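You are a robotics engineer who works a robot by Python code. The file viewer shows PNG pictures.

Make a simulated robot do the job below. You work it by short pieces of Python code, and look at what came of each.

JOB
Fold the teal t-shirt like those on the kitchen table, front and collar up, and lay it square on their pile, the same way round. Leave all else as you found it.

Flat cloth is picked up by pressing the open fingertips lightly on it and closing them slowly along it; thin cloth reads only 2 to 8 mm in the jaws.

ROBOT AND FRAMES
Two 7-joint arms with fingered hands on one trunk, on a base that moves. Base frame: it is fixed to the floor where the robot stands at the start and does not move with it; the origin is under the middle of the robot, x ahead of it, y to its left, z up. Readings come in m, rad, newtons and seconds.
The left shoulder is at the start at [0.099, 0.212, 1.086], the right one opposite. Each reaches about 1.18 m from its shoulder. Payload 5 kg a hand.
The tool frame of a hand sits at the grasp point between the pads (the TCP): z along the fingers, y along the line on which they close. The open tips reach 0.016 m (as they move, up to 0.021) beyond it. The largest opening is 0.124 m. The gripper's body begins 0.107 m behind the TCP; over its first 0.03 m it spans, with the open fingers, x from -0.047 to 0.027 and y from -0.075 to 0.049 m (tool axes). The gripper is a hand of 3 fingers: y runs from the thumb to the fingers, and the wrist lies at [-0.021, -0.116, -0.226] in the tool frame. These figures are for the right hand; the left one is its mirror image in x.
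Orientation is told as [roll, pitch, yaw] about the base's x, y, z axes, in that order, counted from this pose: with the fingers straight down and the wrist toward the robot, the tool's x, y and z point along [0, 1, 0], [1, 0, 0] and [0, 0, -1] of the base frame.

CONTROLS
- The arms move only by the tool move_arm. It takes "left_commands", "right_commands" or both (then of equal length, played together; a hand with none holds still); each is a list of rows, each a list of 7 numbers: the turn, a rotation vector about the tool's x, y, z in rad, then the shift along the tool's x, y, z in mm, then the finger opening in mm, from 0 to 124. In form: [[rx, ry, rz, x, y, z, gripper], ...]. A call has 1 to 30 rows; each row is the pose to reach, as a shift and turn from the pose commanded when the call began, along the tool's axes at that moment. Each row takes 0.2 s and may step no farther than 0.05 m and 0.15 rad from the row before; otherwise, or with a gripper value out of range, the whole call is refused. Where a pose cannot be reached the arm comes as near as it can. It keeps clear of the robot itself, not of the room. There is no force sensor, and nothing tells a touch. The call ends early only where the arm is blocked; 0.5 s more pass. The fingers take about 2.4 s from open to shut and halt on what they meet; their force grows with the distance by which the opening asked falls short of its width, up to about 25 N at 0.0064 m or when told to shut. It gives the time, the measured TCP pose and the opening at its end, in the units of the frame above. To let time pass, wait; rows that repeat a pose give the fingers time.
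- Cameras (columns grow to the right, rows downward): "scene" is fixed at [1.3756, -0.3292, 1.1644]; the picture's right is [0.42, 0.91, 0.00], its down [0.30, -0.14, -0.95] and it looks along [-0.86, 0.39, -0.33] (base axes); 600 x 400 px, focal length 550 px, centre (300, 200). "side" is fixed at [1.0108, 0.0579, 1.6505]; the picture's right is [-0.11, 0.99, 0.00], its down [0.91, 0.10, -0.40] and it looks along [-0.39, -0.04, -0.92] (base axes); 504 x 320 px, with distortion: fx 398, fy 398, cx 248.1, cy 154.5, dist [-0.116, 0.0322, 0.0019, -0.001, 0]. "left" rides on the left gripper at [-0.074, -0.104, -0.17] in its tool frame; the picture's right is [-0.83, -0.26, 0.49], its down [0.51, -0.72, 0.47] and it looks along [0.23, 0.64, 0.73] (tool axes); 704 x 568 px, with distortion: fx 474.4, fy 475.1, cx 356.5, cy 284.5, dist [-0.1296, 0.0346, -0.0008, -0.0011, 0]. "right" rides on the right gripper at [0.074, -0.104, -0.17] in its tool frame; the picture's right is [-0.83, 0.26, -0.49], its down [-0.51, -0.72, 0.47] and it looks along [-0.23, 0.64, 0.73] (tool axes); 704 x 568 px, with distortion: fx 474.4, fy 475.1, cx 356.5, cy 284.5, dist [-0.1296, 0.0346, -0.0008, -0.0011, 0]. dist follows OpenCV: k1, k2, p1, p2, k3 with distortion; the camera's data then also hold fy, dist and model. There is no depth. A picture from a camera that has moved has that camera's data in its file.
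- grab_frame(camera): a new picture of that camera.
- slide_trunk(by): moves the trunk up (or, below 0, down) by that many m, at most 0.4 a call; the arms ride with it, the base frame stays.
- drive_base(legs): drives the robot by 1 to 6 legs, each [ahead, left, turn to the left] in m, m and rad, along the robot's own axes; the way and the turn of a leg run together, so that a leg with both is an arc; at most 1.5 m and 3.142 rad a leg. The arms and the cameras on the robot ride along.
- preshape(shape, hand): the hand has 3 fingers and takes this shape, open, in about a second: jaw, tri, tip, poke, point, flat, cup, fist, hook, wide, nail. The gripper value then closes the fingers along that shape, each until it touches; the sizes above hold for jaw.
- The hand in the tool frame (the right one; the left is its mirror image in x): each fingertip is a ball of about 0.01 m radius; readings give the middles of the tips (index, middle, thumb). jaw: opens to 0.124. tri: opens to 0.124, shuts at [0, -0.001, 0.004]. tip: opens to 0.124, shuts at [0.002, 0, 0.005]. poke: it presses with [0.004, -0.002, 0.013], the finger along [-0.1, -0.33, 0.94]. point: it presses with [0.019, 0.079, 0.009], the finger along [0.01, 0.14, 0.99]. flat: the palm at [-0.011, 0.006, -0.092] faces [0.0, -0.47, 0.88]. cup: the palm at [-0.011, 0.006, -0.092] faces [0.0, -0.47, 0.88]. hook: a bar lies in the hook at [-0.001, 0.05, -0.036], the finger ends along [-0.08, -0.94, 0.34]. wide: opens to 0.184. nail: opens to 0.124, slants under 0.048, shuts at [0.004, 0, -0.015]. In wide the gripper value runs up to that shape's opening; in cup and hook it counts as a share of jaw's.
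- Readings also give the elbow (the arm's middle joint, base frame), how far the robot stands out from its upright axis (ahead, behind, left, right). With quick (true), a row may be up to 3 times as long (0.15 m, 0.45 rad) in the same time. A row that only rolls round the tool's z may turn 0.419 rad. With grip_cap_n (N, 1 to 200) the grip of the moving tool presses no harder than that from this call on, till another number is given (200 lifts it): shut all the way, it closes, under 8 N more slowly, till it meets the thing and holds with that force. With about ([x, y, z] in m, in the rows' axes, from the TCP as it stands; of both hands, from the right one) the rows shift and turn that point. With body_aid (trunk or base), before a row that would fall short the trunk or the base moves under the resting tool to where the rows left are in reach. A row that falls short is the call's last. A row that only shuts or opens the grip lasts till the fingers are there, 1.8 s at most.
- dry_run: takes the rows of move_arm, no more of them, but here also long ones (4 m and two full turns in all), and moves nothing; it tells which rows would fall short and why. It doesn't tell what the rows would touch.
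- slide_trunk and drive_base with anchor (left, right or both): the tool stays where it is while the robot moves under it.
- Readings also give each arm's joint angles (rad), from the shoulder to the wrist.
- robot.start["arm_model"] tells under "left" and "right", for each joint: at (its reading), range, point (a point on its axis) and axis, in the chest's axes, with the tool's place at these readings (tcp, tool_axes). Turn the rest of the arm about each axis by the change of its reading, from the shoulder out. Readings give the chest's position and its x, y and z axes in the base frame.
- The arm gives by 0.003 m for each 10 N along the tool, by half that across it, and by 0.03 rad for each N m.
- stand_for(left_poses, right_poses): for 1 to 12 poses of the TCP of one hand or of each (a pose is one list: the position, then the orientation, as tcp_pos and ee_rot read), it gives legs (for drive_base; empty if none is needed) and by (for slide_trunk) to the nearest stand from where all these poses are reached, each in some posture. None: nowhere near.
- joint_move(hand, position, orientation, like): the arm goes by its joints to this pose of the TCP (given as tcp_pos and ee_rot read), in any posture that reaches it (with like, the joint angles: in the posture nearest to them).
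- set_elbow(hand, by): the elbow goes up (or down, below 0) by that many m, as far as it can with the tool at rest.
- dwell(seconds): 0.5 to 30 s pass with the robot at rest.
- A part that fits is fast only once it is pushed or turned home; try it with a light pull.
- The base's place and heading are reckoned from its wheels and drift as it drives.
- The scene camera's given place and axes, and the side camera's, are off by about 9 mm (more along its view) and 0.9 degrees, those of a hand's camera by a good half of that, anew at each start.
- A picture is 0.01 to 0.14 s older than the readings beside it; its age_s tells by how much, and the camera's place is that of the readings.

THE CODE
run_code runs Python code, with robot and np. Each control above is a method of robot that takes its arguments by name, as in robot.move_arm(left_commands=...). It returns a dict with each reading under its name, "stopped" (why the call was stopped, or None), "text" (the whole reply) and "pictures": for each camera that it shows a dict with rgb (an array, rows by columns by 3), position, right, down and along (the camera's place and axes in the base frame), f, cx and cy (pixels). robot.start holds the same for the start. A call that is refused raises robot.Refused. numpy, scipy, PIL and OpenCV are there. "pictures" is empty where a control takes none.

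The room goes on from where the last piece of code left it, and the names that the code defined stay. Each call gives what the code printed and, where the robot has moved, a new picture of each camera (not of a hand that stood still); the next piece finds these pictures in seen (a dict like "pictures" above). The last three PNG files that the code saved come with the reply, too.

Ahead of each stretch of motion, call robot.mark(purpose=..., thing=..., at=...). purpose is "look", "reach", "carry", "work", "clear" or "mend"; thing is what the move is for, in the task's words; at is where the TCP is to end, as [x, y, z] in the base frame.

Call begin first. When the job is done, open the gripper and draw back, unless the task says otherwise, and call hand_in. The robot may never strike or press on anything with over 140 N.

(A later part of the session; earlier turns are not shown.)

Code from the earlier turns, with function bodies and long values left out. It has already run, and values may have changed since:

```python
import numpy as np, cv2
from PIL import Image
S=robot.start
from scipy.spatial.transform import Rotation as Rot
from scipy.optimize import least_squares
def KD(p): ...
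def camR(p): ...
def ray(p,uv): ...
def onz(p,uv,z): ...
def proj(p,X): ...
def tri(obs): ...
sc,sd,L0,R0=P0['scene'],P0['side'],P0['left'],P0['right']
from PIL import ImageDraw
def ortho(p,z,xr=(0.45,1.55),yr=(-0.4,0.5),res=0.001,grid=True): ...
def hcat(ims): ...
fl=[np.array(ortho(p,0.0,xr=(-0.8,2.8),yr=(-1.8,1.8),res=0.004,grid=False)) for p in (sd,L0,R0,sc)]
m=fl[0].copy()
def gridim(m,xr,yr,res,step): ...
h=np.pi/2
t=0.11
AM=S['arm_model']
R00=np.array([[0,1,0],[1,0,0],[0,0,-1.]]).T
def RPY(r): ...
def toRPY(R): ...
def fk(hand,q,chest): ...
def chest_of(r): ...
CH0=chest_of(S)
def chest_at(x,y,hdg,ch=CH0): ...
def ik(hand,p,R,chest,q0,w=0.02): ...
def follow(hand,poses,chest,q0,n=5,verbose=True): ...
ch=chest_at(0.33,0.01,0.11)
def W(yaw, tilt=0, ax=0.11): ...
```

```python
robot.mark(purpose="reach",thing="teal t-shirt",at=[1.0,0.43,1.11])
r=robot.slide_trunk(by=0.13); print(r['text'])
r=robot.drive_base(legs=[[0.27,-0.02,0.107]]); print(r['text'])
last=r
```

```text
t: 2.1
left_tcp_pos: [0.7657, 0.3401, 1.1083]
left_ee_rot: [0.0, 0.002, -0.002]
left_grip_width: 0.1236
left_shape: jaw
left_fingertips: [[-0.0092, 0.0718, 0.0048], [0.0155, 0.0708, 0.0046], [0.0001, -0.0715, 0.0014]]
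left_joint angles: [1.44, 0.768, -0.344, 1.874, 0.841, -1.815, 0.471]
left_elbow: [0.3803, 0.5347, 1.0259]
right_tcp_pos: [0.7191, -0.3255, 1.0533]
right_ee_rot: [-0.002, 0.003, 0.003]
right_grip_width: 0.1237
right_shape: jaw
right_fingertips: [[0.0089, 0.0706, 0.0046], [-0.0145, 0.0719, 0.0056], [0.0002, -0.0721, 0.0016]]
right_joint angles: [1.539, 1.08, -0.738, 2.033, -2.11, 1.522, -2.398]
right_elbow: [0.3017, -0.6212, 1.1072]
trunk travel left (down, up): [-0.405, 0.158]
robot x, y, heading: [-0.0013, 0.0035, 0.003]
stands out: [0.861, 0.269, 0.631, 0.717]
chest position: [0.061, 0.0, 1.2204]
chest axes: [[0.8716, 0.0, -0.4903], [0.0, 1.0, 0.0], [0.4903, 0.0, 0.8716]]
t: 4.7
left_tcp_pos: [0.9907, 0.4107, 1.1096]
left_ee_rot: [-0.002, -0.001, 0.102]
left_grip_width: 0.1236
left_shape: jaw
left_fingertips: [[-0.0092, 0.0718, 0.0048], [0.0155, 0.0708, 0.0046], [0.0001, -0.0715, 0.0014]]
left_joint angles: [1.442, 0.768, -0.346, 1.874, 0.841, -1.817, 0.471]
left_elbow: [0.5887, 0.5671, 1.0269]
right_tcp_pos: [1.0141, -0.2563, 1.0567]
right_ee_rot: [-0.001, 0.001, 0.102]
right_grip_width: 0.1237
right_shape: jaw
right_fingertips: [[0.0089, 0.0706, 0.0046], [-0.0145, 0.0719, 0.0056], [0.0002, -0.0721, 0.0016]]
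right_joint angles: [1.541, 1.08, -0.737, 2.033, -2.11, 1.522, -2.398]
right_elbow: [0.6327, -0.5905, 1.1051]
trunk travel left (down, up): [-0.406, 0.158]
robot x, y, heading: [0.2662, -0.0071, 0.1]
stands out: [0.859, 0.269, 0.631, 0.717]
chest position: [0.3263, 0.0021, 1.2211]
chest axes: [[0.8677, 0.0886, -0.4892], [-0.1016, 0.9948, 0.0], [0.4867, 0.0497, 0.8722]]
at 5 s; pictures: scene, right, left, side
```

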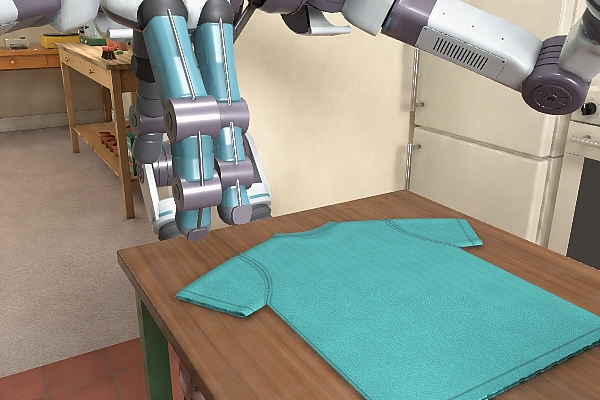

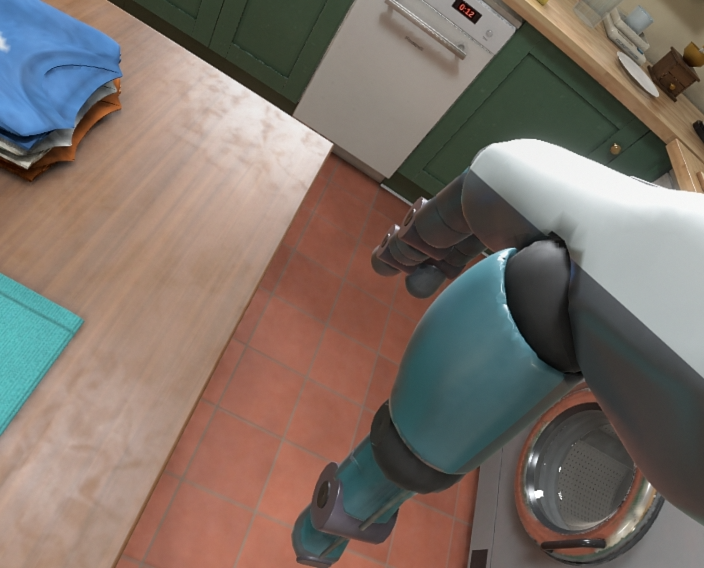

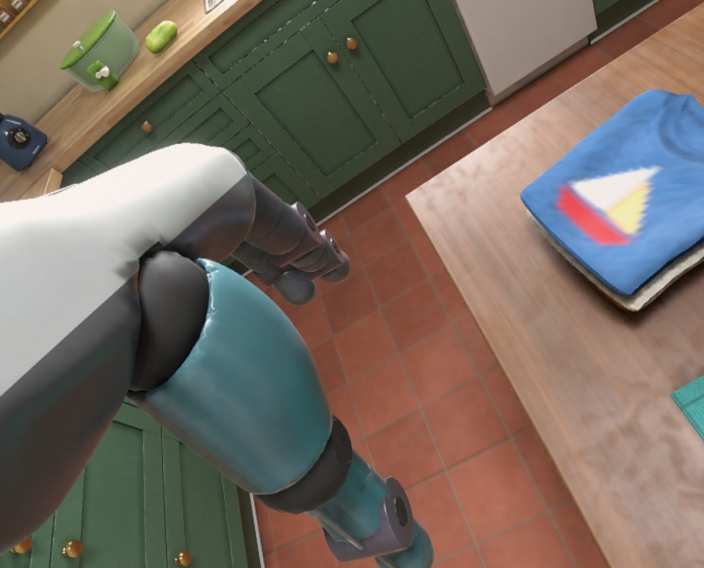

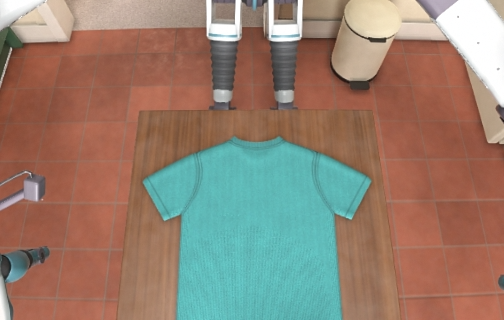

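```python
P1=dict(seen); L1,R1=P1['left'],P1['right']
def crop(p,box,s,step=20):
    im=Image.fromarray(p['rgb']).crop(box); im=im.resize((im.width*s,im.height*s),Image.LANCZOS)
    d=ImageDraw.Draw(im,'RGBA')
    for u in range(int(np.ceil(box[0]/step)*step),box[2],step):
        c=(u-box[0]+0.5)*s; d.line([(c,0),(c,8)],fill=(255,255,0,255)); d.text((c+2,8),str(u),fill=(255,255,0,255))
    for v in range(int(np.ceil(box[1]/step)*step),box[3],step):
        c=(v-box[1]+0.5)*s; d.line([(0,c),(8,c)],fill=(255,255,0,255)); d.text((10,c-4),str(v),fill=(255,255,0,255))
    return im
hcat([crop(L1,(504,70,704,330),4),crop(R1,(0,0,180,200),5)]).save('a.png')
kw=dict(xr=(1.0,1.45),yr=(-0.1,0.35),res=0.0007)
hcat([ortho(L1,0.86,**kw),ortho(R1,0.86,**kw),ortho(L0,0.86,**kw)]).save('b.png')
print('hemL',tri([(L0,(446,180)),(L1,(671,395))]))
print('hemR',tri([(R0,(200,22)),(R1,(84,320))]))
print('tabFL',tri([(L0,(268,104)),(L1,(405,196))]))
print('boat top',tri([(L0,(436,16)),(L1,(660,166))]))
print('sail white corner',tri([(L0,(371,47)),(L1,(570,185))]))
```

```text
hemL (array([1.0112, 0.2485, 0.8119]), [0.0013, 0.0013])
hemR (array([ 1.061 , -0.0881,  0.8061]), [0.0017, 0.0017])
tabFL (array([1.4065, 0.415 , 0.7987]), [0.0015, 0.0015])
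boat top (array([1.2034, 0.152 , 0.8621]), [0.0028, 0.0028])
sail white corner (array([1.2348, 0.2336, 0.8605]), [0.0024, 0.0024])
at 5 s; pictures: a.png, b.png
```

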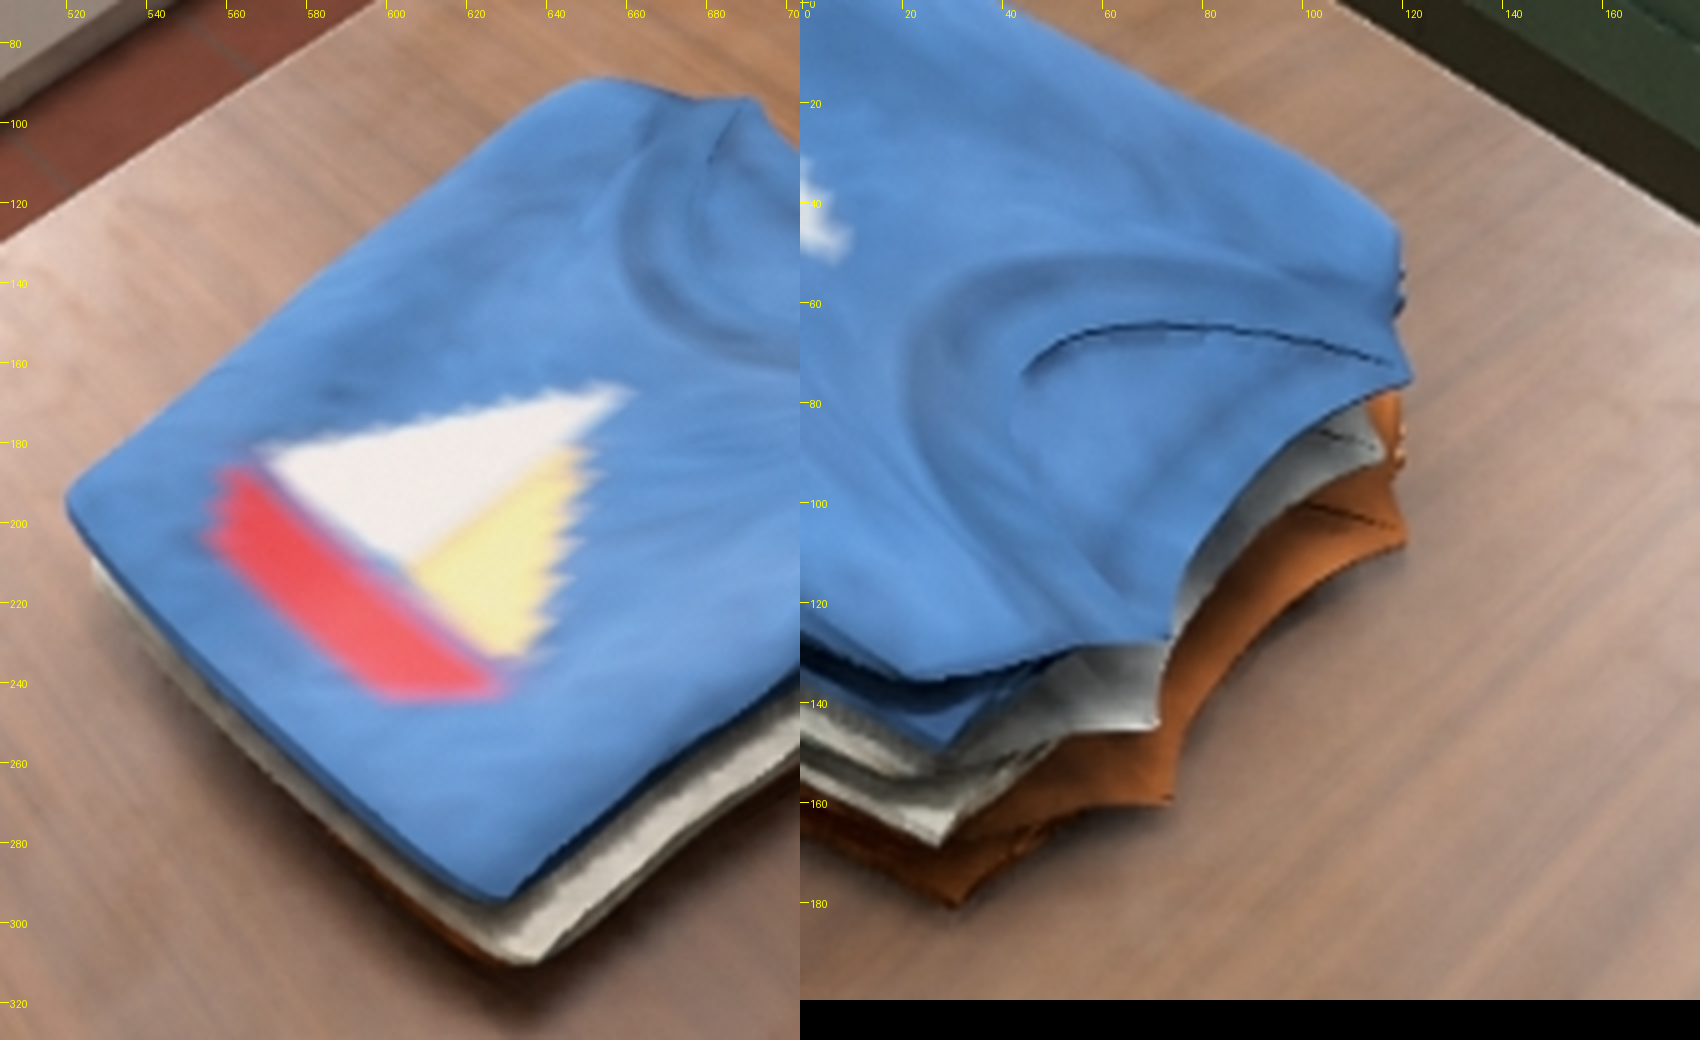

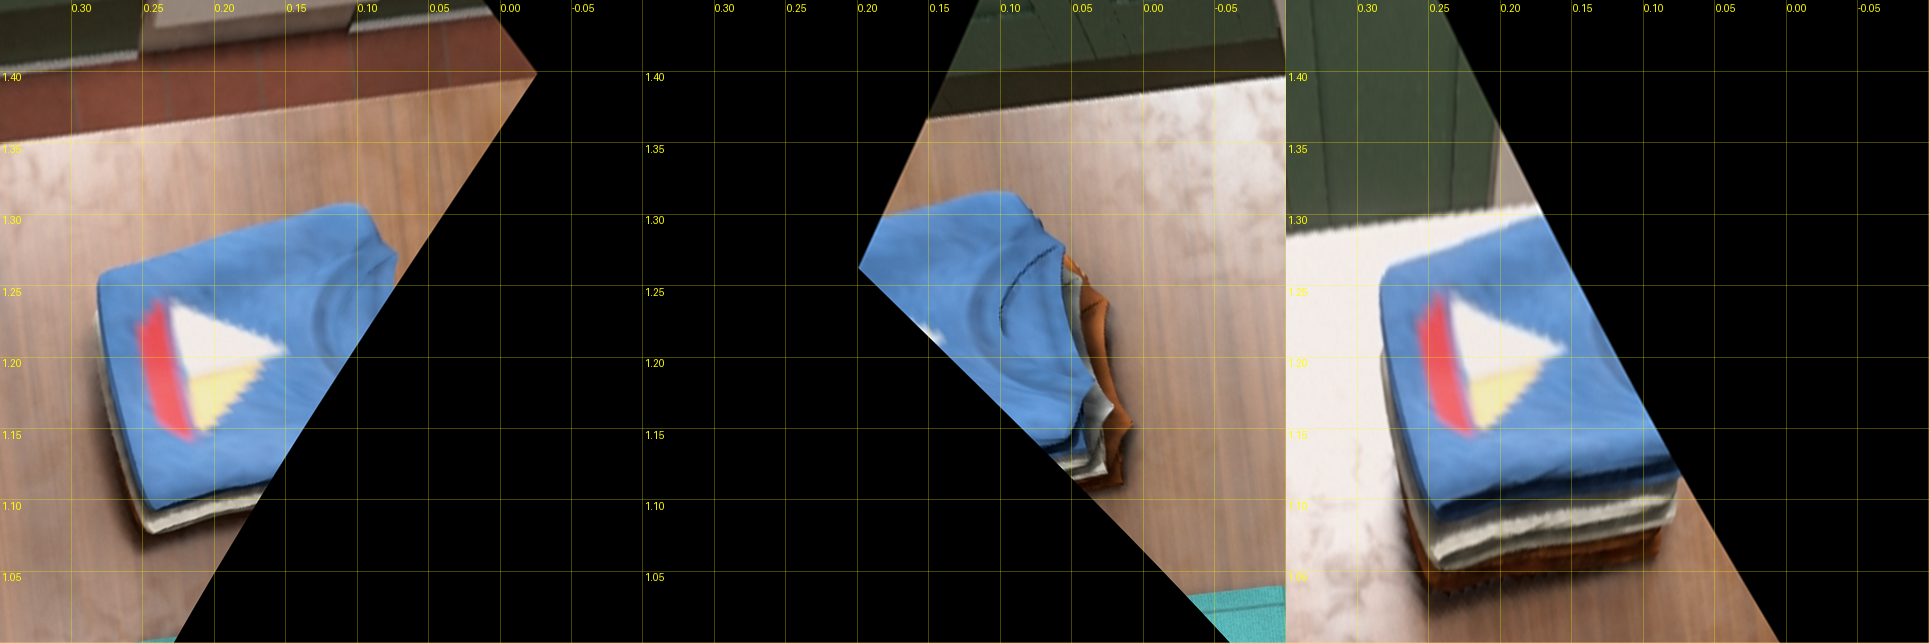

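```python
TH=0.105
O=np.array([0.784,0.053,0]); U=np.array([np.cos(TH),np.sin(TH),0]); V=np.array([-np.sin(TH),np.cos(TH),0]); Z=np.array([0,0,1.])
def Pw(u,v,z): return O+u*U+v*V+z*Z
def uvz(X): d=np.array(X)-O; return np.array([d@U,d@V,X[2]])
def W(yaw,tilt=0): return Rot.from_rotvec(tilt*U).as_matrix()@RPY([0,0,TH+yaw])
def meas(r,hd): return np.array(r[hd+'_tcp_pos']),RPY(r[hd+'_ee_rot'])
cmd={hd:(*meas(last,hd),124.) for hd in('left','right')}
def rows_of(hd,poses):
    p0,R0_,_=cmd[hd]
    return [[*map(float,Rot.from_matrix(R0_.T@R).as_rotvec()),*map(float,R0_.T@(np.array(p)-p0)*1000),float(g)] for p,R,g in poses]
def interp(a,b,n,ease=False):
    out=[];rv=Rot.from_matrix(b[1]@a[1].T).as_rotvec()
    for s in np.linspace(0,1,n+1)[1:]:
        if ease: s=0.5*s+0.5*(s*s*(3-2*s))
        out.append((a[0]+(np.array(b[0])-a[0])*s,Rot.from_rotvec(rv*s).as_matrix()@a[1],a[2]+(b[2]-a[2])*s))
    return out
ch=chest_of(last)
ql=follow('left',[(Pw(0.227,-0.14,0.90),W(-h)),(Pw(0.227,-0.14,0.83),W(-h)),(Pw(0.227,-0.04,0.84),W(-h,-0.6)),(Pw(-0.07,0.23,0.83),W(-h)),(Pw(-0.07,-0.04,0.85),W(-h,0.6))],ch,last['left_joint angles'])
q_like=np.array([1.0,0.8,-0.5,2.0,1.5,-1.3,-0.6])
qr0=follow('right',[(Pw(-0.07,-0.23,0.92),W(h))],ch,q_like)
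qr=follow('right',[(Pw(-0.07,-0.23,0.83),W(h)),(Pw(-0.07,0.04,0.85),W(h,-0.6)),(Pw(0.227,0.14,0.83),W(h)),(Pw(0.227,0.04,0.84),W(h,0.6))],ch,qr0)
pl=interp(cmd['left'],(Pw(0.227,-0.14,0.90),W(-h),32),16)
print(robot.dry_run(left_commands=rows_of('left',pl))['text'])
pr=interp(cmd['right'],(Pw(-0.07,-0.23,0.90),W(h),32),16)
print(robot.dry_run(right_commands=rows_of('right',pr))['text'])
```

```text
left [ 1.02 -0.06  0.9 ] q [ 1.45  0.16 -0.76  1.46  1.19 -1.53 -0.64] err 0.000 0.00 elb [0.71 0.31 0.95] wr [1.03 0.05 1.13]
left [ 1.02 -0.06  0.83] q [ 1.38  0.17 -0.79  1.42  1.16 -1.45 -0.72] err 0.000 0.00 elb [0.69 0.31 0.92] wr [1.03 0.05 1.06]
left [1.01 0.04 0.84] q [ 1.11  0.28 -0.42  1.45  1.61 -1.34 -1.12] err 0.000 0.00 elb [0.6  0.36 0.85] wr [1.01 0.26 0.96]
left [0.69 0.27 0.83] q [ 0.56  0.95 -0.16  2.29  1.51 -1.46 -0.82] err 0.000 0.00 elb [0.33 0.6  0.93] wr [0.7  0.39 1.06]
left [0.72 0.01 0.85] q [ 1.38  0.33 -1.16  2.17  1.06 -1.98  0.  ] err 0.000 0.00 elb [0.67 0.38 0.92] wr [ 0.74 -0.02  1.1 ]
right [ 0.74 -0.18  0.92] q [ 0.82  1.15 -0.31  2.35  1.71 -1.36 -0.69] err 0.000 0.00 elb [ 0.5  -0.63  1.03] wr [ 0.77 -0.3   1.15]
right [ 0.74 -0.18  0.83] q [ 0.68  1.12 -0.37  2.3   1.57 -1.26 -0.8 ] err 0.000 0.00 elb [ 0.48 -0.62  1.  ] wr [ 0.77 -0.3   1.06]
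right [0.71 0.09 0.85] q [ 1.39  0.32 -1.16  2.15  1.06 -1.98  0.  ] err 0.000 0.00 elb [ 0.74 -0.29  0.92] wr [0.73 0.12 1.1 ]
right [1.   0.22 0.83] q [ 1.42  0.19 -0.87  1.41  1.22 -1.4  -0.69] err 0.000 0.00 elb [ 0.76 -0.23  0.94] wr [1.03 0.1  1.06]
right [1.01 0.12 0.84] q [ 1.14  0.32 -0.5   1.45  1.67 -1.27 -1.12] err 0.000 0.00 elb [ 0.67 -0.31  0.86] wr [ 1.05 -0.1   0.96]
every row is in reach
left fingertips at the last pose, as now bent (base frame): [[1.024, -0.133, 0.895], [1.049, -0.131, 0.894], [1.018, 0.01, 0.897]]
right hand would fall short: row 8, 9, 10, 11, 12, 13, 14, 15, 16 (row 8: joint 7 at its end (1 is at the shoulder); short by 0.014 m and 0.07 rad; another posture of the arm reaches the last pose; with body_aid the robot looks for a place from which the rows are in reach)
right fingertips at the last pose, as now bent (base frame): [[0.722, -0.113, 0.895], [0.746, -0.11, 0.894], [0.746, -0.254, 0.897]]
at 5 s; pictures: scene, side
```

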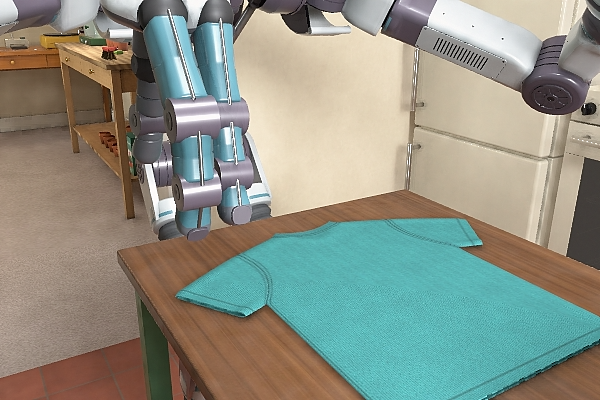

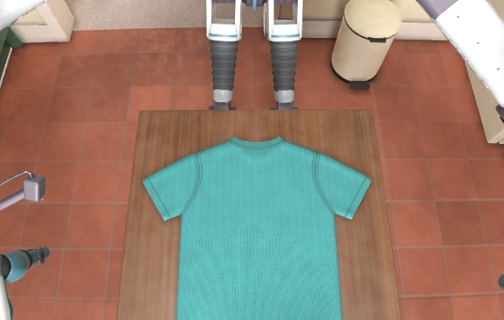

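```python
def brief(r):
    print('t',r['t'],'stopped',r['stopped'])
    for hd in('left','right'):
        p,R=meas(r,hd); d=(p-cmd[hd][0])*1000
        print(hd,'uvz',uvz(p),'dev mm',np.round(d,1),'rot dev %.3f'%Rot.from_matrix(R@cmd[hd][1].T).magnitude(),'grip',r[hd+'_grip_width'],'elb',r[hd+'_elbow'],'q',r[hd+'_joint angles'])
        print('   tips',r[hd+'_fingertips'],'z',np.round([(p+R@np.array(f))[2] for f in r[hd+'_fingertips']],4))
    print('chest',r['chest position'],r['robot x, y, heading'])
tgt=Pw(-0.07,-0.235,0.96)
robot.mark(purpose="reach",thing="teal t-shirt, right sleeve",at=list(map(float,tgt)))
try:
    r=robot.joint_move(hand='right',position=list(map(float,tgt)),orientation=list(map(float,toRPY(W(h)))),like=[1.1,1.2,-0.7,2.3,1.7,-1.1,-0.6])
    last=r; cmd['right']=(tgt,W(h),124.); brief(r)
except robot.Refused as e: print('refused',e)
```

```text
t 11.4 stopped None
left uvz [0.2444 0.3347 1.1085] dev mm [ 1.3  0.8 -1.1] rot dev 0.000 grip 0.1236 elb [0.5887, 0.5671, 1.0269] q [1.443, 0.768, -0.346, 1.874, 0.841, -1.817, 0.471]
   tips [[-0.0092, 0.0718, 0.0048], [0.0155, 0.0708, 0.0046], [0.0001, -0.0715, 0.0014]] z [1.1038 1.1039 1.107 ]
right uvz [-0.0698 -0.2354  0.9615] dev mm [ 0.3 -0.4  1.5] rot dev 0.008 grip 0.1238 elb [0.5127, -0.6548, 1.1177] q [1.133, 1.335, -0.604, 2.363, 1.854, -1.213, -0.695]
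   tips [[0.0089, 0.0706, 0.0046], [-0.0145, 0.0719, 0.0056], [0.0002, -0.0721, 0.0016]] z [0.9569 0.9561 0.9598]
chest [0.3258, 0.0022, 1.2207] [0.2663, -0.0071, 0.1]
at 11 s; pictures: scene, right, side
```

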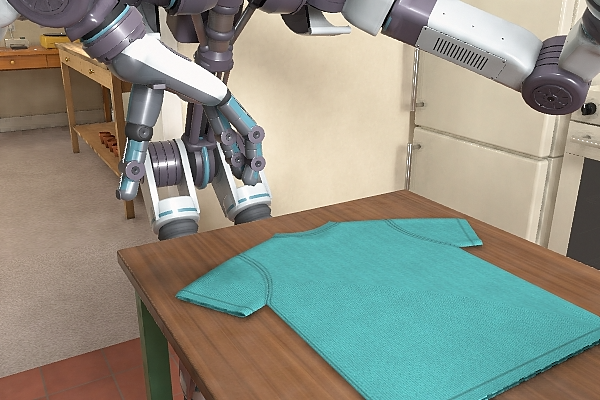

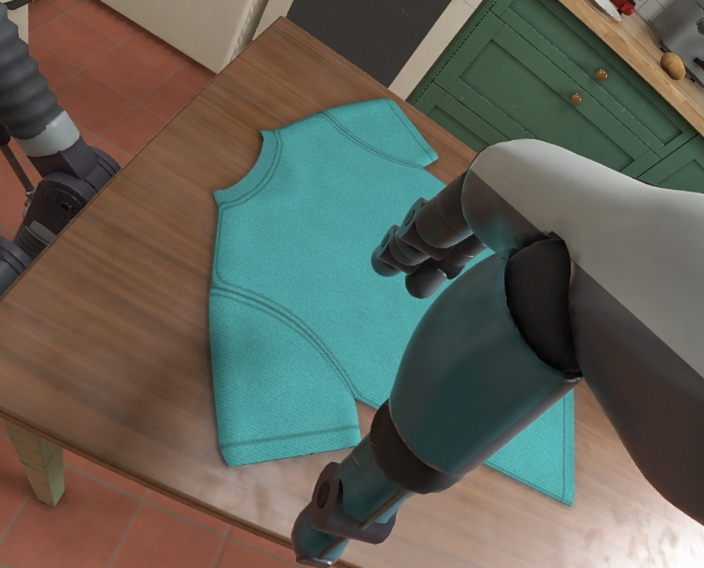

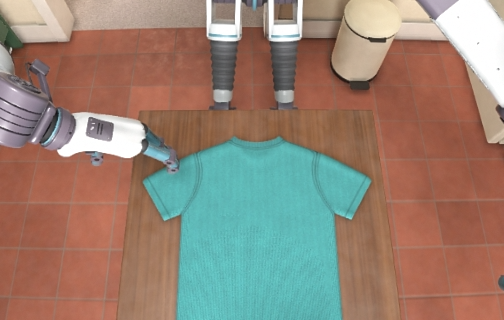

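```python
R2=seen['right']; SC2=seen['scene']; SD2=seen['side']; st2=last
def go(left=None,right=None,**kw):
    global last
    a={}
    if left is not None: a['left_commands']=rows_of('left',left)
    if right is not None: a['right_commands']=rows_of('right',right)
    r=robot.move_arm(**a,**kw); last=r
    for hd,ps in(('left',left),('right',right)):
        if ps is not None:
            cmd[hd]=(np.array(ps[-1][0],float),ps[-1][1],float(ps[-1][2]))
            if r['stopped']: cmd[hd]=(*meas(r,hd),cmd[hd][2])
    return r
def dry(left=None,right=None):
    a={}
    if left is not None: a['left_commands']=rows_of('left',left)
    if right is not None: a['right_commands']=rows_of('right',right)
    print(robot.dry_run(**a)['text'])
def mark(pu,th,at): robot.mark(purpose=pu,thing=th,at=[float(x) for x in at])
tl=(Pw(0.227,-0.14,0.885),W(-h),34.); tr=(Pw(-0.068,-0.232,0.875),W(h),34.)
mark("reach","teal t-shirt, right hem corner and sleeve",tl[0])
r=go(interp(cmd['left'],tl,16,True),interp(cmd['right'],tr,16,True)); brief(r); print(r['text'][:300])
```

```text
t 15.2 stopped None
left uvz [ 0.2266 -0.1396  0.8854] dev mm [-0.4  0.3  0.4] rot dev 0.006 grip 0.0332 elb [0.7106, 0.3078, 0.9468] q [1.443, 0.175, -0.785, 1.454, 1.203, -1.501, -0.651]
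   tips [[-0.0084, 0.0231, 0.0048], [0.0144, 0.0256, 0.0059], [0.0007, -0.0264, 0.0033]] z [0.8807 0.8796 0.882 ]
right uvz [-0.0682 -0.2306  0.8747] dev mm [-0.4  1.3 -0.3] rot dev 0.005 grip 0.0337 elb [0.5072, -0.6493, 1.0929] q [1.005, 1.302, -0.677, 2.327, 1.71, -1.114, -0.764]
   tips [[0.0074, 0.0213, 0.0035], [-0.0152, 0.0236, 0.0034], [0.0008, -0.0231, 0.0019]] z [0.8712 0.8714 0.8728]
chest [0.3257, 0.0024, 1.2207] [0.2663, -0.0071, 0.1]
t: 15.2
left_tcp_pos: [1.024, -0.0621, 0.8854]
left_ee_rot: [-0.003, -0.004, -1.463]
left_grip_width: 0.0332
left_shape: jaw
left_fingertips: [[-0.0084, 0.0231, 0.0048], [0.0144, 0.0256, 0.0059], [0.0007, -0.0264, 0.0033]]
left_joint angles: [1.443, 0.175, -0.785, 1.454, 1.203, -1.501, -0.651]
left_
at 15 s; pictures: scene, right, left, side
```

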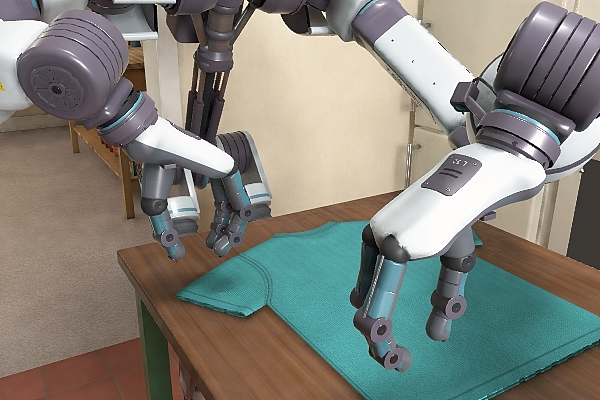

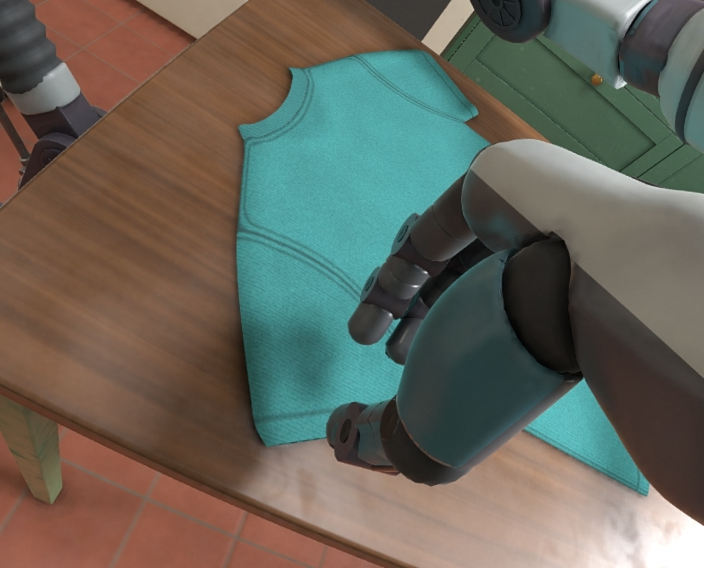

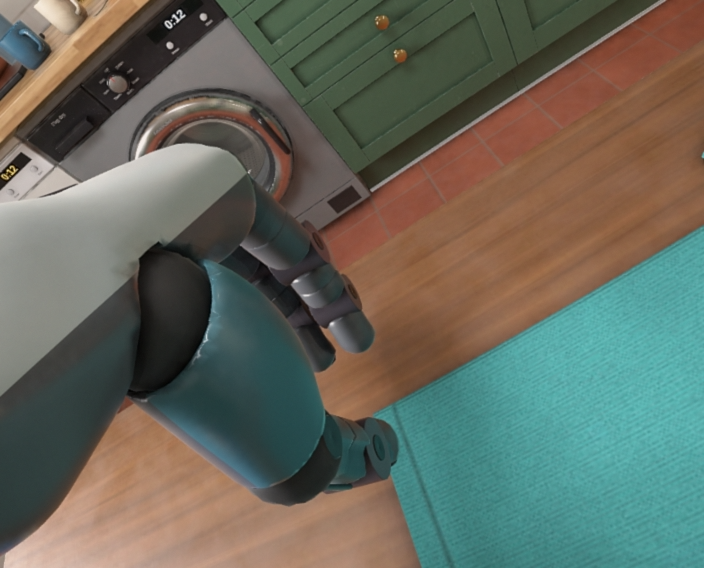

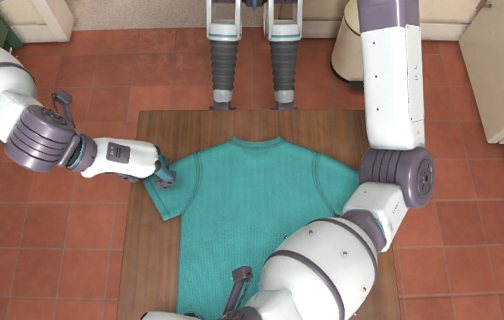

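```python
P3=dict(seen); L3,R3=P3['left'],P3['right']; st3=last
views={'sc':sc,'sd':sd,'L0':L0,'R0':R0,'L1':L1,'R1':R1,'R2':R2,'L3':L3,'R3':R3}
obs={
'tabNR':{'sc':(117.5,251),'sd':(139.3,110.5)},
'tabNL':{'sc':(406,190),'sd':(372,110.5),'R2':(282,15)},
'tabFL':{'L0':(268,104),'L1':(405,196)},
'slvR_top':{'sc':(175.5,296),'sd':(142.7,181.5),'R0':(136,329),'R2':(229,467),'R3':(267,447)},
'slvR_bot':{'sc':(245,316),'sd':(164.3,220.3),'R0':(119,190),'R2':(360,444)},
'pitR':{'sc':(267,304),'sd':(181.5,214),'R0':(61,185),'R2':(355,399)},
'slvL_top':{'sc':(466,219),'sd':(371.5,180.5),'L0':(578,558),'R2':(392,98),'R3':(427,51)},
'slvL_bot':{'sc':(483,245),'sd':(351.3,219.3),'L0':(568,392),'R2':(439,157),'R3':(479,113)},
'pitL':{'sc':(459,247),'sd':(334.3,213),'L0':(625,382),'R2':(425,168),'R3':(465,123)},
'colR':{'sc':(275,234),'sd':(234.3,136.3),'R2':(213,191),'R3':(238,125)},
'colL':{'sc':(335,221.5),'sd':(279.5,136),'R2':(260,130),'R3':(289,67)},
'hemL':{'L0':(446,180),'L1':(671,395)},
'hemR':{'R0':(200,22),'R1':(84,320),'R2':(573,506),'R3':(647,495)},
}
def sheet(obs,r=12,s=6):
    n=max(len(o) for o in obs.values()); w=(2*r+1)*s
    out=Image.new('RGB',(len(obs)*(w+2),n*(w+2)))
    for i,(k,o) in enumerate(obs.items()):
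        for j,(vn,uv) in enumerate(o.items()):
            u,v=int(round(uv[0])),int(round(uv[1]))
            im=Image.fromarray(views[vn]['rgb']).crop((u-r,v-r,u+r+1,v+r+1)).resize((w,w),Image.BICUBIC)
            d=ImageDraw.Draw(im); cx=(uv[0]-u+r+0.5)*s; cy=(uv[1]-v+r+0.5)*s
            d.ellipse([cx-2,cy-2,cx+2,cy+2],fill=(255,0,0)); d.text((1,1),k+' '+vn,fill=(255,255,0))
            out.paste(im,(i*(w+2),j*(w+2)))
    return out
sheet(obs,r=11).save('a.png')
# fingertips overlay
ims=[]
for hd,p in(('left',L3),('right',R3)):
    tp,tR=meas(st3,hd); im=Image.fromarray(p['rgb']).resize((1408,1136),Image.BICUBIC); d=ImageDraw.Draw(im)
    for f in st3[hd+'_fingertips']:
        X=tp+tR@np.array(f); uv=proj(p,X)[0]; rr=p['f']*0.01/np.linalg.norm(X-p['position'])
        d.ellipse([2*(uv[0]-rr)+1,2*(uv[1]-rr)+1,2*(uv[0]+rr)+1,2*(uv[1]+rr)+1],outline=(255,0,0)); print(hd,uv,rr)
    ims.append(im.crop((500,500,950,1000)))
hcat(ims).save('b.png')
```

```text
left [354.3347 333.1204] 21.042753269426477
left [315.6557 352.3986] 20.167968974525817
left [365.3564 436.092 ] 23.30714774178328
right [357.4447 340.3459] 21.117720982771747
right [397.2992 358.6055] 20.323189973518254
right [344.825 431.011] 23.210960168114983
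at 15 s; pictures: a.png, b.png
```

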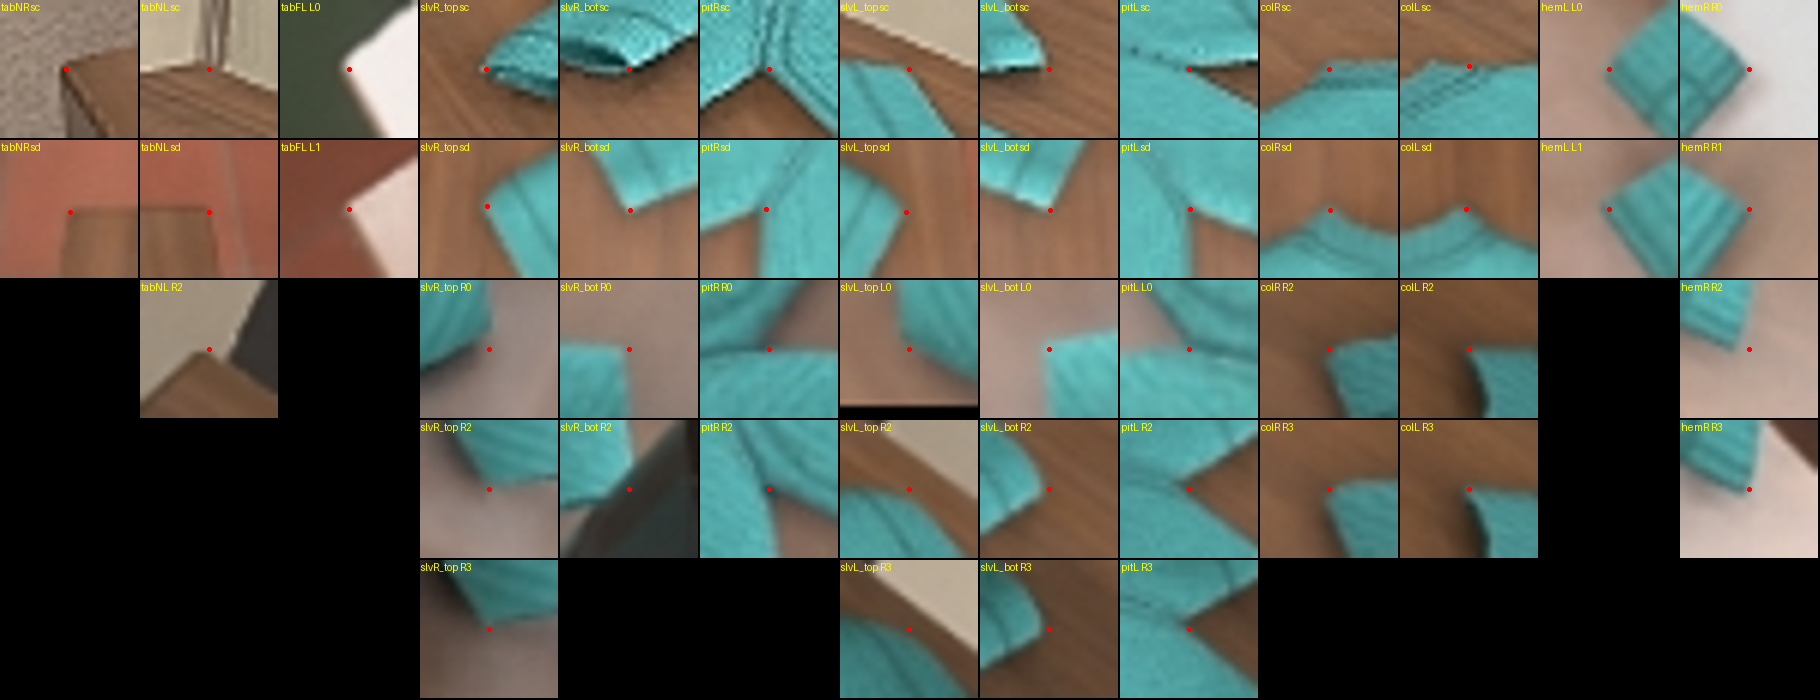

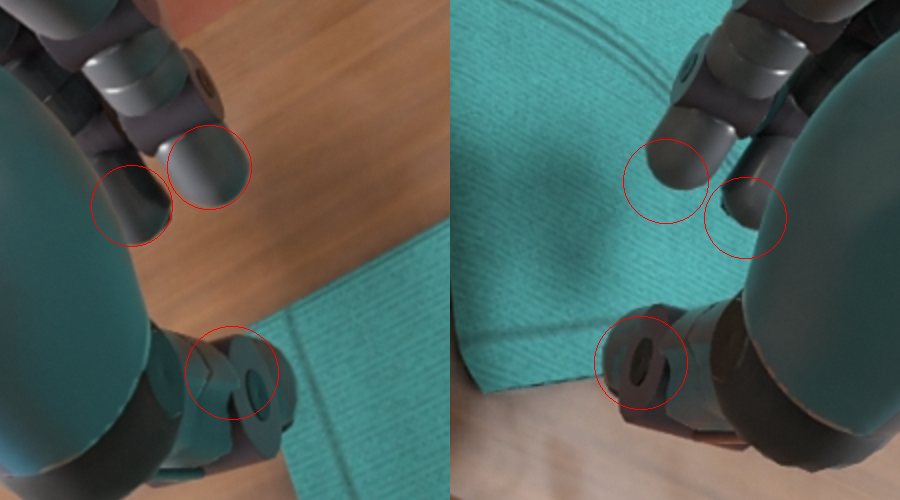

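```python
g=robot.grab_frame(camera='right'); print(g['text'])
for hd,p in(('left',L0),('right',R0)):
    tp,tR=meas(S,hd); print(hd,proj(p,[tp+tR@np.array(f) for f in S[hd+'_fingertips']]))
hcat([crop(L0,(260,220,380,320),6),crop(R0,(350,220,470,320),6)]).save('a.png')
```

```text
taken
left [[332.5783 260.9875]
 [295.8648 285.5304]
 [399.2732 548.5385]]
right [[382.3773 263.4498]
 [416.3735 284.5679]
 [316.4281 547.4595]]
at 15 s; pictures: a.png
```

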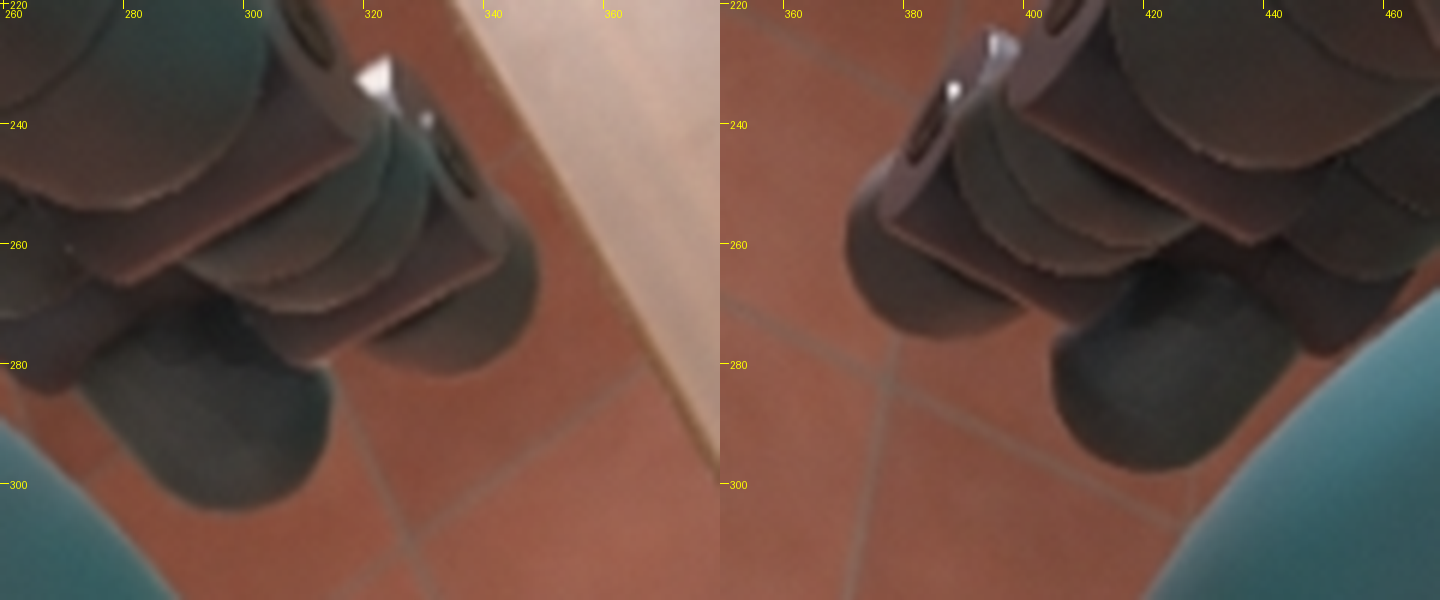

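```python
obs['hemR']['R2']=(571,506); obs['slvR_bot']['R2']=(361,442); obs['slvR_top']['R0']=(136.5,326.5); obs['colR']['sc']=(274,233.3); obs['colL']['sc']=(329,220.7)
obs['tabNL']['R2']=(280.5,15); obs['tabNL']['sc']=(406,189.3);obs['tabNL']['sd']=(372.3,110); obs['tabNR']['sd']=(139,110); obs['tabNR']['sc']=(116.8,250.5); obs['tabFL']['L0']=(267,103)
obs['slvL_bot']['R2']=(438,157);obs['slvL_bot']['R3']=(478,113);obs['pitL']['R2']=(423.5,167);obs['pitL']['R3']=(464,122);obs['pitL']['sc']=(457.5,246.7);obs['pitR']['sc']=(265.5,304);obs['pitR']['sd']=(180.7,213.7)
obs['hemL']['L1']=(670,395)
obs['boat']={'L0':(436,16),'L1':(661,166.5),'R1':(10,49)}
camof={'sc':0,'sd':1,'L0':2,'L1':2,'L3':2,'R0':3,'R1':3,'R2':3,'R3':3}
stand={'sc':0,'sd':0,'L0':0,'R0':0,'L1':1,'R1':1,'R2':1,'L3':1,'R3':1}
def corr(p,m,od=None):
    q=dict(p); R=camR(p); pos=np.array(p['position'])+R@m[3:]; R=R@Rot.from_rotvec(m[:3]).as_matrix()
    if od is not None:
        Rz=Rot.from_euler('z',od[2]).as_matrix(); c=np.array([0.27,0,0]); pos=Rz@(pos-c)+c+[od[0],od[1],0]; R=Rz@R
    q['position']=pos;q['right'],q['down'],q['along']=R.T; return q
names=list(obs); X0=np.array([tri([(views[v],uv) for v,uv in obs[k].items()])[0] for k in names])
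tipobs=[('L0','left',0,(333,265.5)),('L0','left',1,(298,288.3)),('R0','right',0,(386.5,260)),('R0','right',1,(421,281.7))]
# lines: table edges seen in hand cameras
def unpack(x):
    M=x[:24].reshape(4,6); od=x[24:27]; zt=x[27]; J=x[28:28+3*len(views)].reshape(-1,3); X=x[28+3*len(views):].reshape(-1,3)
    cv={}
    for i,v in enumerate(views):
        m=M[camof[v]].copy(); m[:3]+=J[i]
        cv[v]=corr(views[v],m,od if stand[v]==0 else None)   # the frame is the one of the present stand
    return M,od,zt,J,X,cv
def res(x):
    M,od,zt,J,X,cv=unpack(x); r=[]
    for i,k in enumerate(names):
        for v,uv in obs[k].items(): r+=list((proj(cv[v],X[i])[0]-uv)/(2.0 if k in('boat','slvL_top') else 1.0))
        if k.startswith('tab'): r.append((X[i,2]-zt)/0.0005)
        elif k!='boat': r.append((X[i,2]-zt-0.005)/0.003)
    for v,hd,j,uv in tipobs:
        tp,tR=meas(S,hd); r+=list((proj(corr(views[v],M[camof[v]]),tp+tR@np.array(S[hd+'_fingertips'][j]))[0]-uv)/2.0)
    sg=np.array([[.01]*3+[.006]*3]*2+[[.006]*3+[.003]*3]*2)
    r+=list((M/sg).ravel())+list(od/[.005,.005,.006])+list((J/0.002).ravel())
    return np.array(r)
x0=np.r_[np.zeros(27),0.805,np.zeros(3*len(views)),X0.ravel()]
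sol=least_squares(res,x0,loss='soft_l1',x_scale=0.01)
M,od,zt,J,X,cv=unpack(sol.x); C=np.linalg.inv(sol.jac.T@sol.jac)
print('rms',np.sqrt(np.mean(sol.fun**2)),'zt',zt,np.sqrt(C[27,27]),'od',od);print(M)
PT=dict(zip(names,X))
for k in names: print(k,PT[k],uvz(PT[k]))
```

```text
rms 0.5145999478377126 zt 0.800389046412398 0.002442373794312909 od [-0.0083  0.001  -0.0013]
[[-0.0157 -0.0038 -0.0049  0.0025 -0.0014  0.0073]
 [ 0.002  -0.0008 -0.0013 -0.0008 -0.0008  0.0001]
 [ 0.0052 -0.001   0.0031 -0.0006 -0.0006 -0.0005]
 [-0.0033 -0.008   0.0008 -0.0012  0.0016 -0.0089]]
tabNR [ 0.5439 -0.2636  0.8004] [-0.2719 -0.2897  0.8004]
tabNL [0.4811 0.3117 0.8004] [-0.2741  0.2891  0.8004]
tabFL [1.4113 0.4139 0.8004] [0.6617 0.2932 0.8004]
slvR_top [ 0.7281 -0.2127  0.805 ] [-0.0834 -0.2584  0.805 ]
slvR_bot [ 0.8111 -0.1465  0.8067] [ 0.006  -0.2012  0.8067]
pitR [ 0.7919 -0.1139  0.8042] [-0.0096 -0.1668  0.8042]
slvL_top [0.6713 0.3036 0.8073] [-0.0859  0.261   0.8073]
slvL_bot [0.7664 0.2579 0.8073] [0.004  0.2056 0.8073]
pitL [0.7548 0.2212 0.8047] [-0.0114  0.1704  0.8047]
colR [ 0.5923 -0.0213  0.8054] [-0.1985 -0.0538  0.8054]
colL [0.5812 0.0848 0.8053] [-0.1983  0.0529  0.8053]
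hemL [1.0158 0.2475 0.804 ] [0.2509 0.1691 0.804 ]
hemR [ 1.0521 -0.0814  0.8043] [ 0.2525 -0.1618  0.8043]
boat [1.2089 0.1476 0.8588] [0.4325 0.0495 0.8588]
at 15 s; pictures: none, as the robot has not moved
```

```python
MC={'scene':M[0],'side':M[1],'left':M[2],'right':M[3]}; OD=od.copy(); ZT=0.800
def C_(name,p=None):
    p=seen[name] if p is None else p
    return corr(p,MC[name],OD if name in('scene','side') else None)
for uv in [(392,404),(700,228),(420,566),(398,470)]: print(uvz(onz(C_('left'),uv,0.804)))
gl=(Pw(0.226,-0.136,0.818),W(-h,-0.035),34.); gr=(Pw(-0.078,-0.224,0.818),W(h,0.035),34.)
mark("reach","teal t-shirt, right hem corner and sleeve",gl[0])
r=robot.set_elbow(hand='left',by=0.11); last=r; brief(r)
r=go(interp(cmd['left'],gl,5,True),interp(cmd['right'],gr,5,True)); brief(r)
```

```text
[ 0.2383 -0.1617  0.804 ]
[ 0.0389 -0.1636  0.804 ]
[ 0.2529 -0.0728  0.804 ]
[ 0.2479 -0.1235  0.804 ]
t 16.4 stopped None
left uvz [ 0.2263 -0.14    0.8846] dev mm [-0.7 -0.1 -0.4] rot dev 0.006 grip 0.0335 elb [0.7416, 0.3849, 1.0525] q [1.712, 0.337, -1.227, 1.454, 1.531, -1.182, -0.583]
   tips [[-0.0091, 0.0254, 0.0047], [0.0144, 0.0256, 0.0059], [0.0003, -0.0282, 0.0038]] z [0.8798 0.8787 0.8809]
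right uvz [-0.0681 -0.2311  0.8746] dev mm [-0.2  0.8 -0.4] rot dev 0.006 grip 0.033 elb [0.5052, -0.6513, 1.0931] q [1.005, 1.302, -0.677, 2.327, 1.71, -1.114, -0.766]
   tips [[0.0083, 0.0257, 0.0051], [-0.0148, 0.027, 0.0048], [0.0004, -0.028, 0.0044]] z [0.8695 0.8699 0.8702]
chest [0.3257, 0.0023, 1.2208] [0.2663, -0.0071, 0.1]
t 17.9 stopped None
left uvz [ 0.2258 -0.1361  0.8175] dev mm [-0.2 -0.1 -0.5] rot dev 0.003 grip 0.0334 elb [0.7276, 0.3858, 1.0193] q [1.627, 0.346, -1.241, 1.419, 1.522, -1.101, -0.667]
   tips [[-0.0091, 0.0254, 0.0047], [0.0144, 0.0256, 0.0059], [0.0003, -0.0282, 0.0038]] z [0.8136 0.8124 0.8128]
right uvz [-0.0788 -0.2235  0.8177] dev mm [-0.8  0.4 -0.3] rot dev 0.005 grip 0.0334 elb [0.4934, -0.6484, 1.0769] q [0.908, 1.285, -0.724, 2.3, 1.646, -1.018, -0.827]
   tips [[0.0083, 0.0257, 0.0051], [-0.0148, 0.027, 0.0048], [0.0, -0.0277, 0.0024]] z [0.8134 0.8138 0.8144]
chest [0.3256, 0.0011, 1.2186] [0.2663, -0.0071, 0.1]
at 18 s; pictures: scene, right, left, side
```

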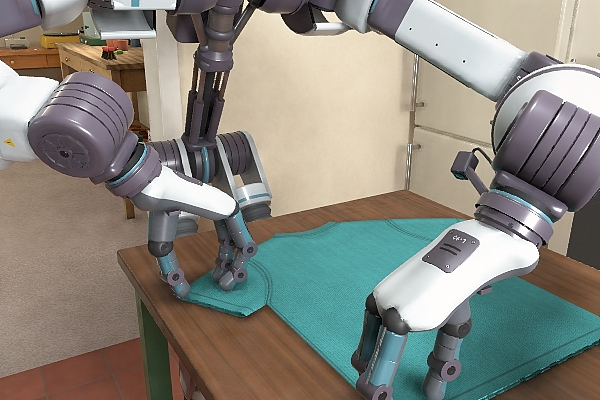

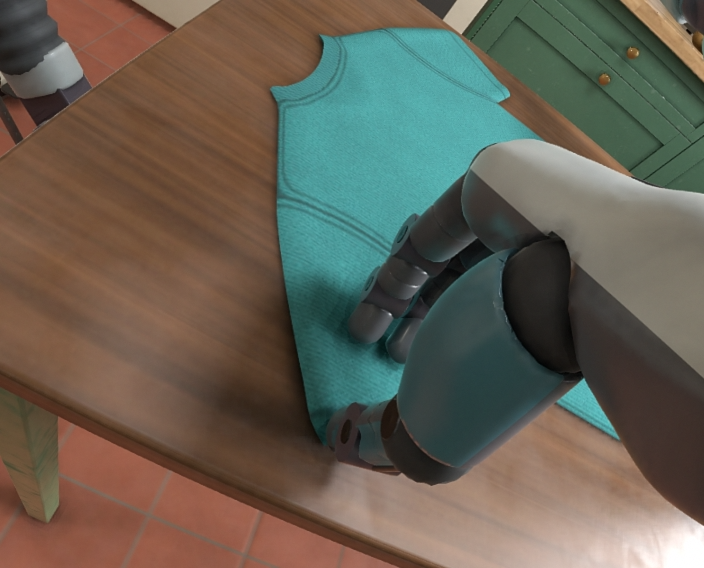

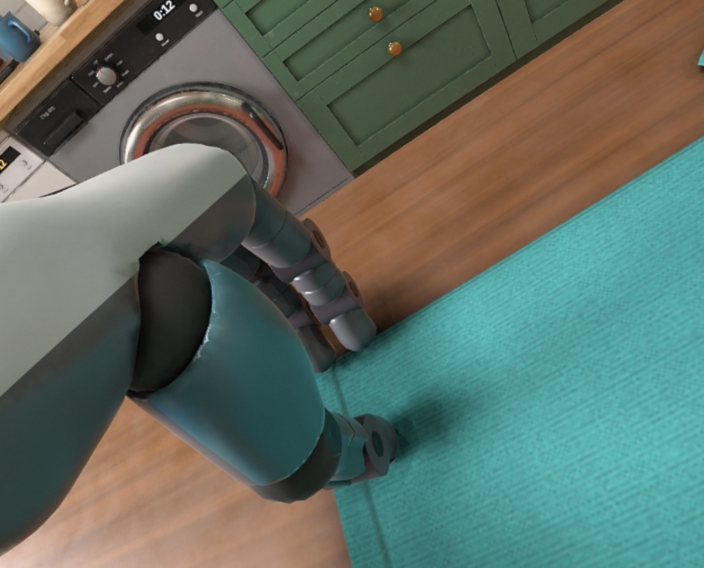

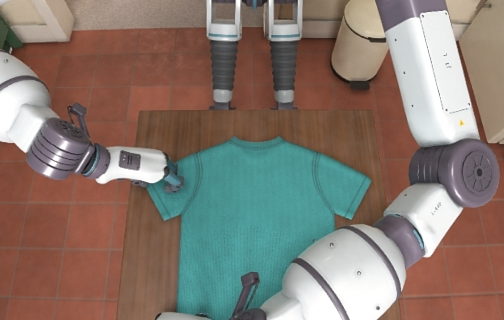

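```python
gl=(Pw(0.226,-0.132,0.8145),W(-h,-0.035),34.); gr=(Pw(-0.078,-0.224,0.816),W(h,0.02),34.)
r=go(interp(cmd['left'],gl,1),interp(cmd['right'],gr,1)); brief(r)
```

```text
t 18.6 stopped None
left uvz [ 0.2276 -0.1326  0.8169] dev mm [ 1.6 -0.4  2.4] rot dev 0.005 grip 0.0339 elb [0.7222, 0.3879, 1.0174] q [1.625, 0.351, -1.241, 1.422, 1.52, -1.101, -0.668]
   tips [[-0.0091, 0.0254, 0.0047], [0.0144, 0.0256, 0.0059], [-0.0004, -0.0249, 0.0033]] z [0.813  0.8118 0.8128]
right uvz [-0.0786 -0.2242  0.8174] dev mm [-0.6 -0.3  1.4] rot dev 0.004 grip 0.0341 elb [0.4983, -0.6491, 1.0756] q [0.913, 1.278, -0.726, 2.3, 1.632, -1.03, -0.813]
   tips [[0.0083, 0.0257, 0.0051], [-0.0148, 0.027, 0.0048], [0.0, -0.0277, 0.0024]] z [0.8128 0.8131 0.8145]
chest [0.3253, 0.0013, 1.2186] [0.2663, -0.0071, 0.1]
at 19 s; pictures: scene, left, side
```

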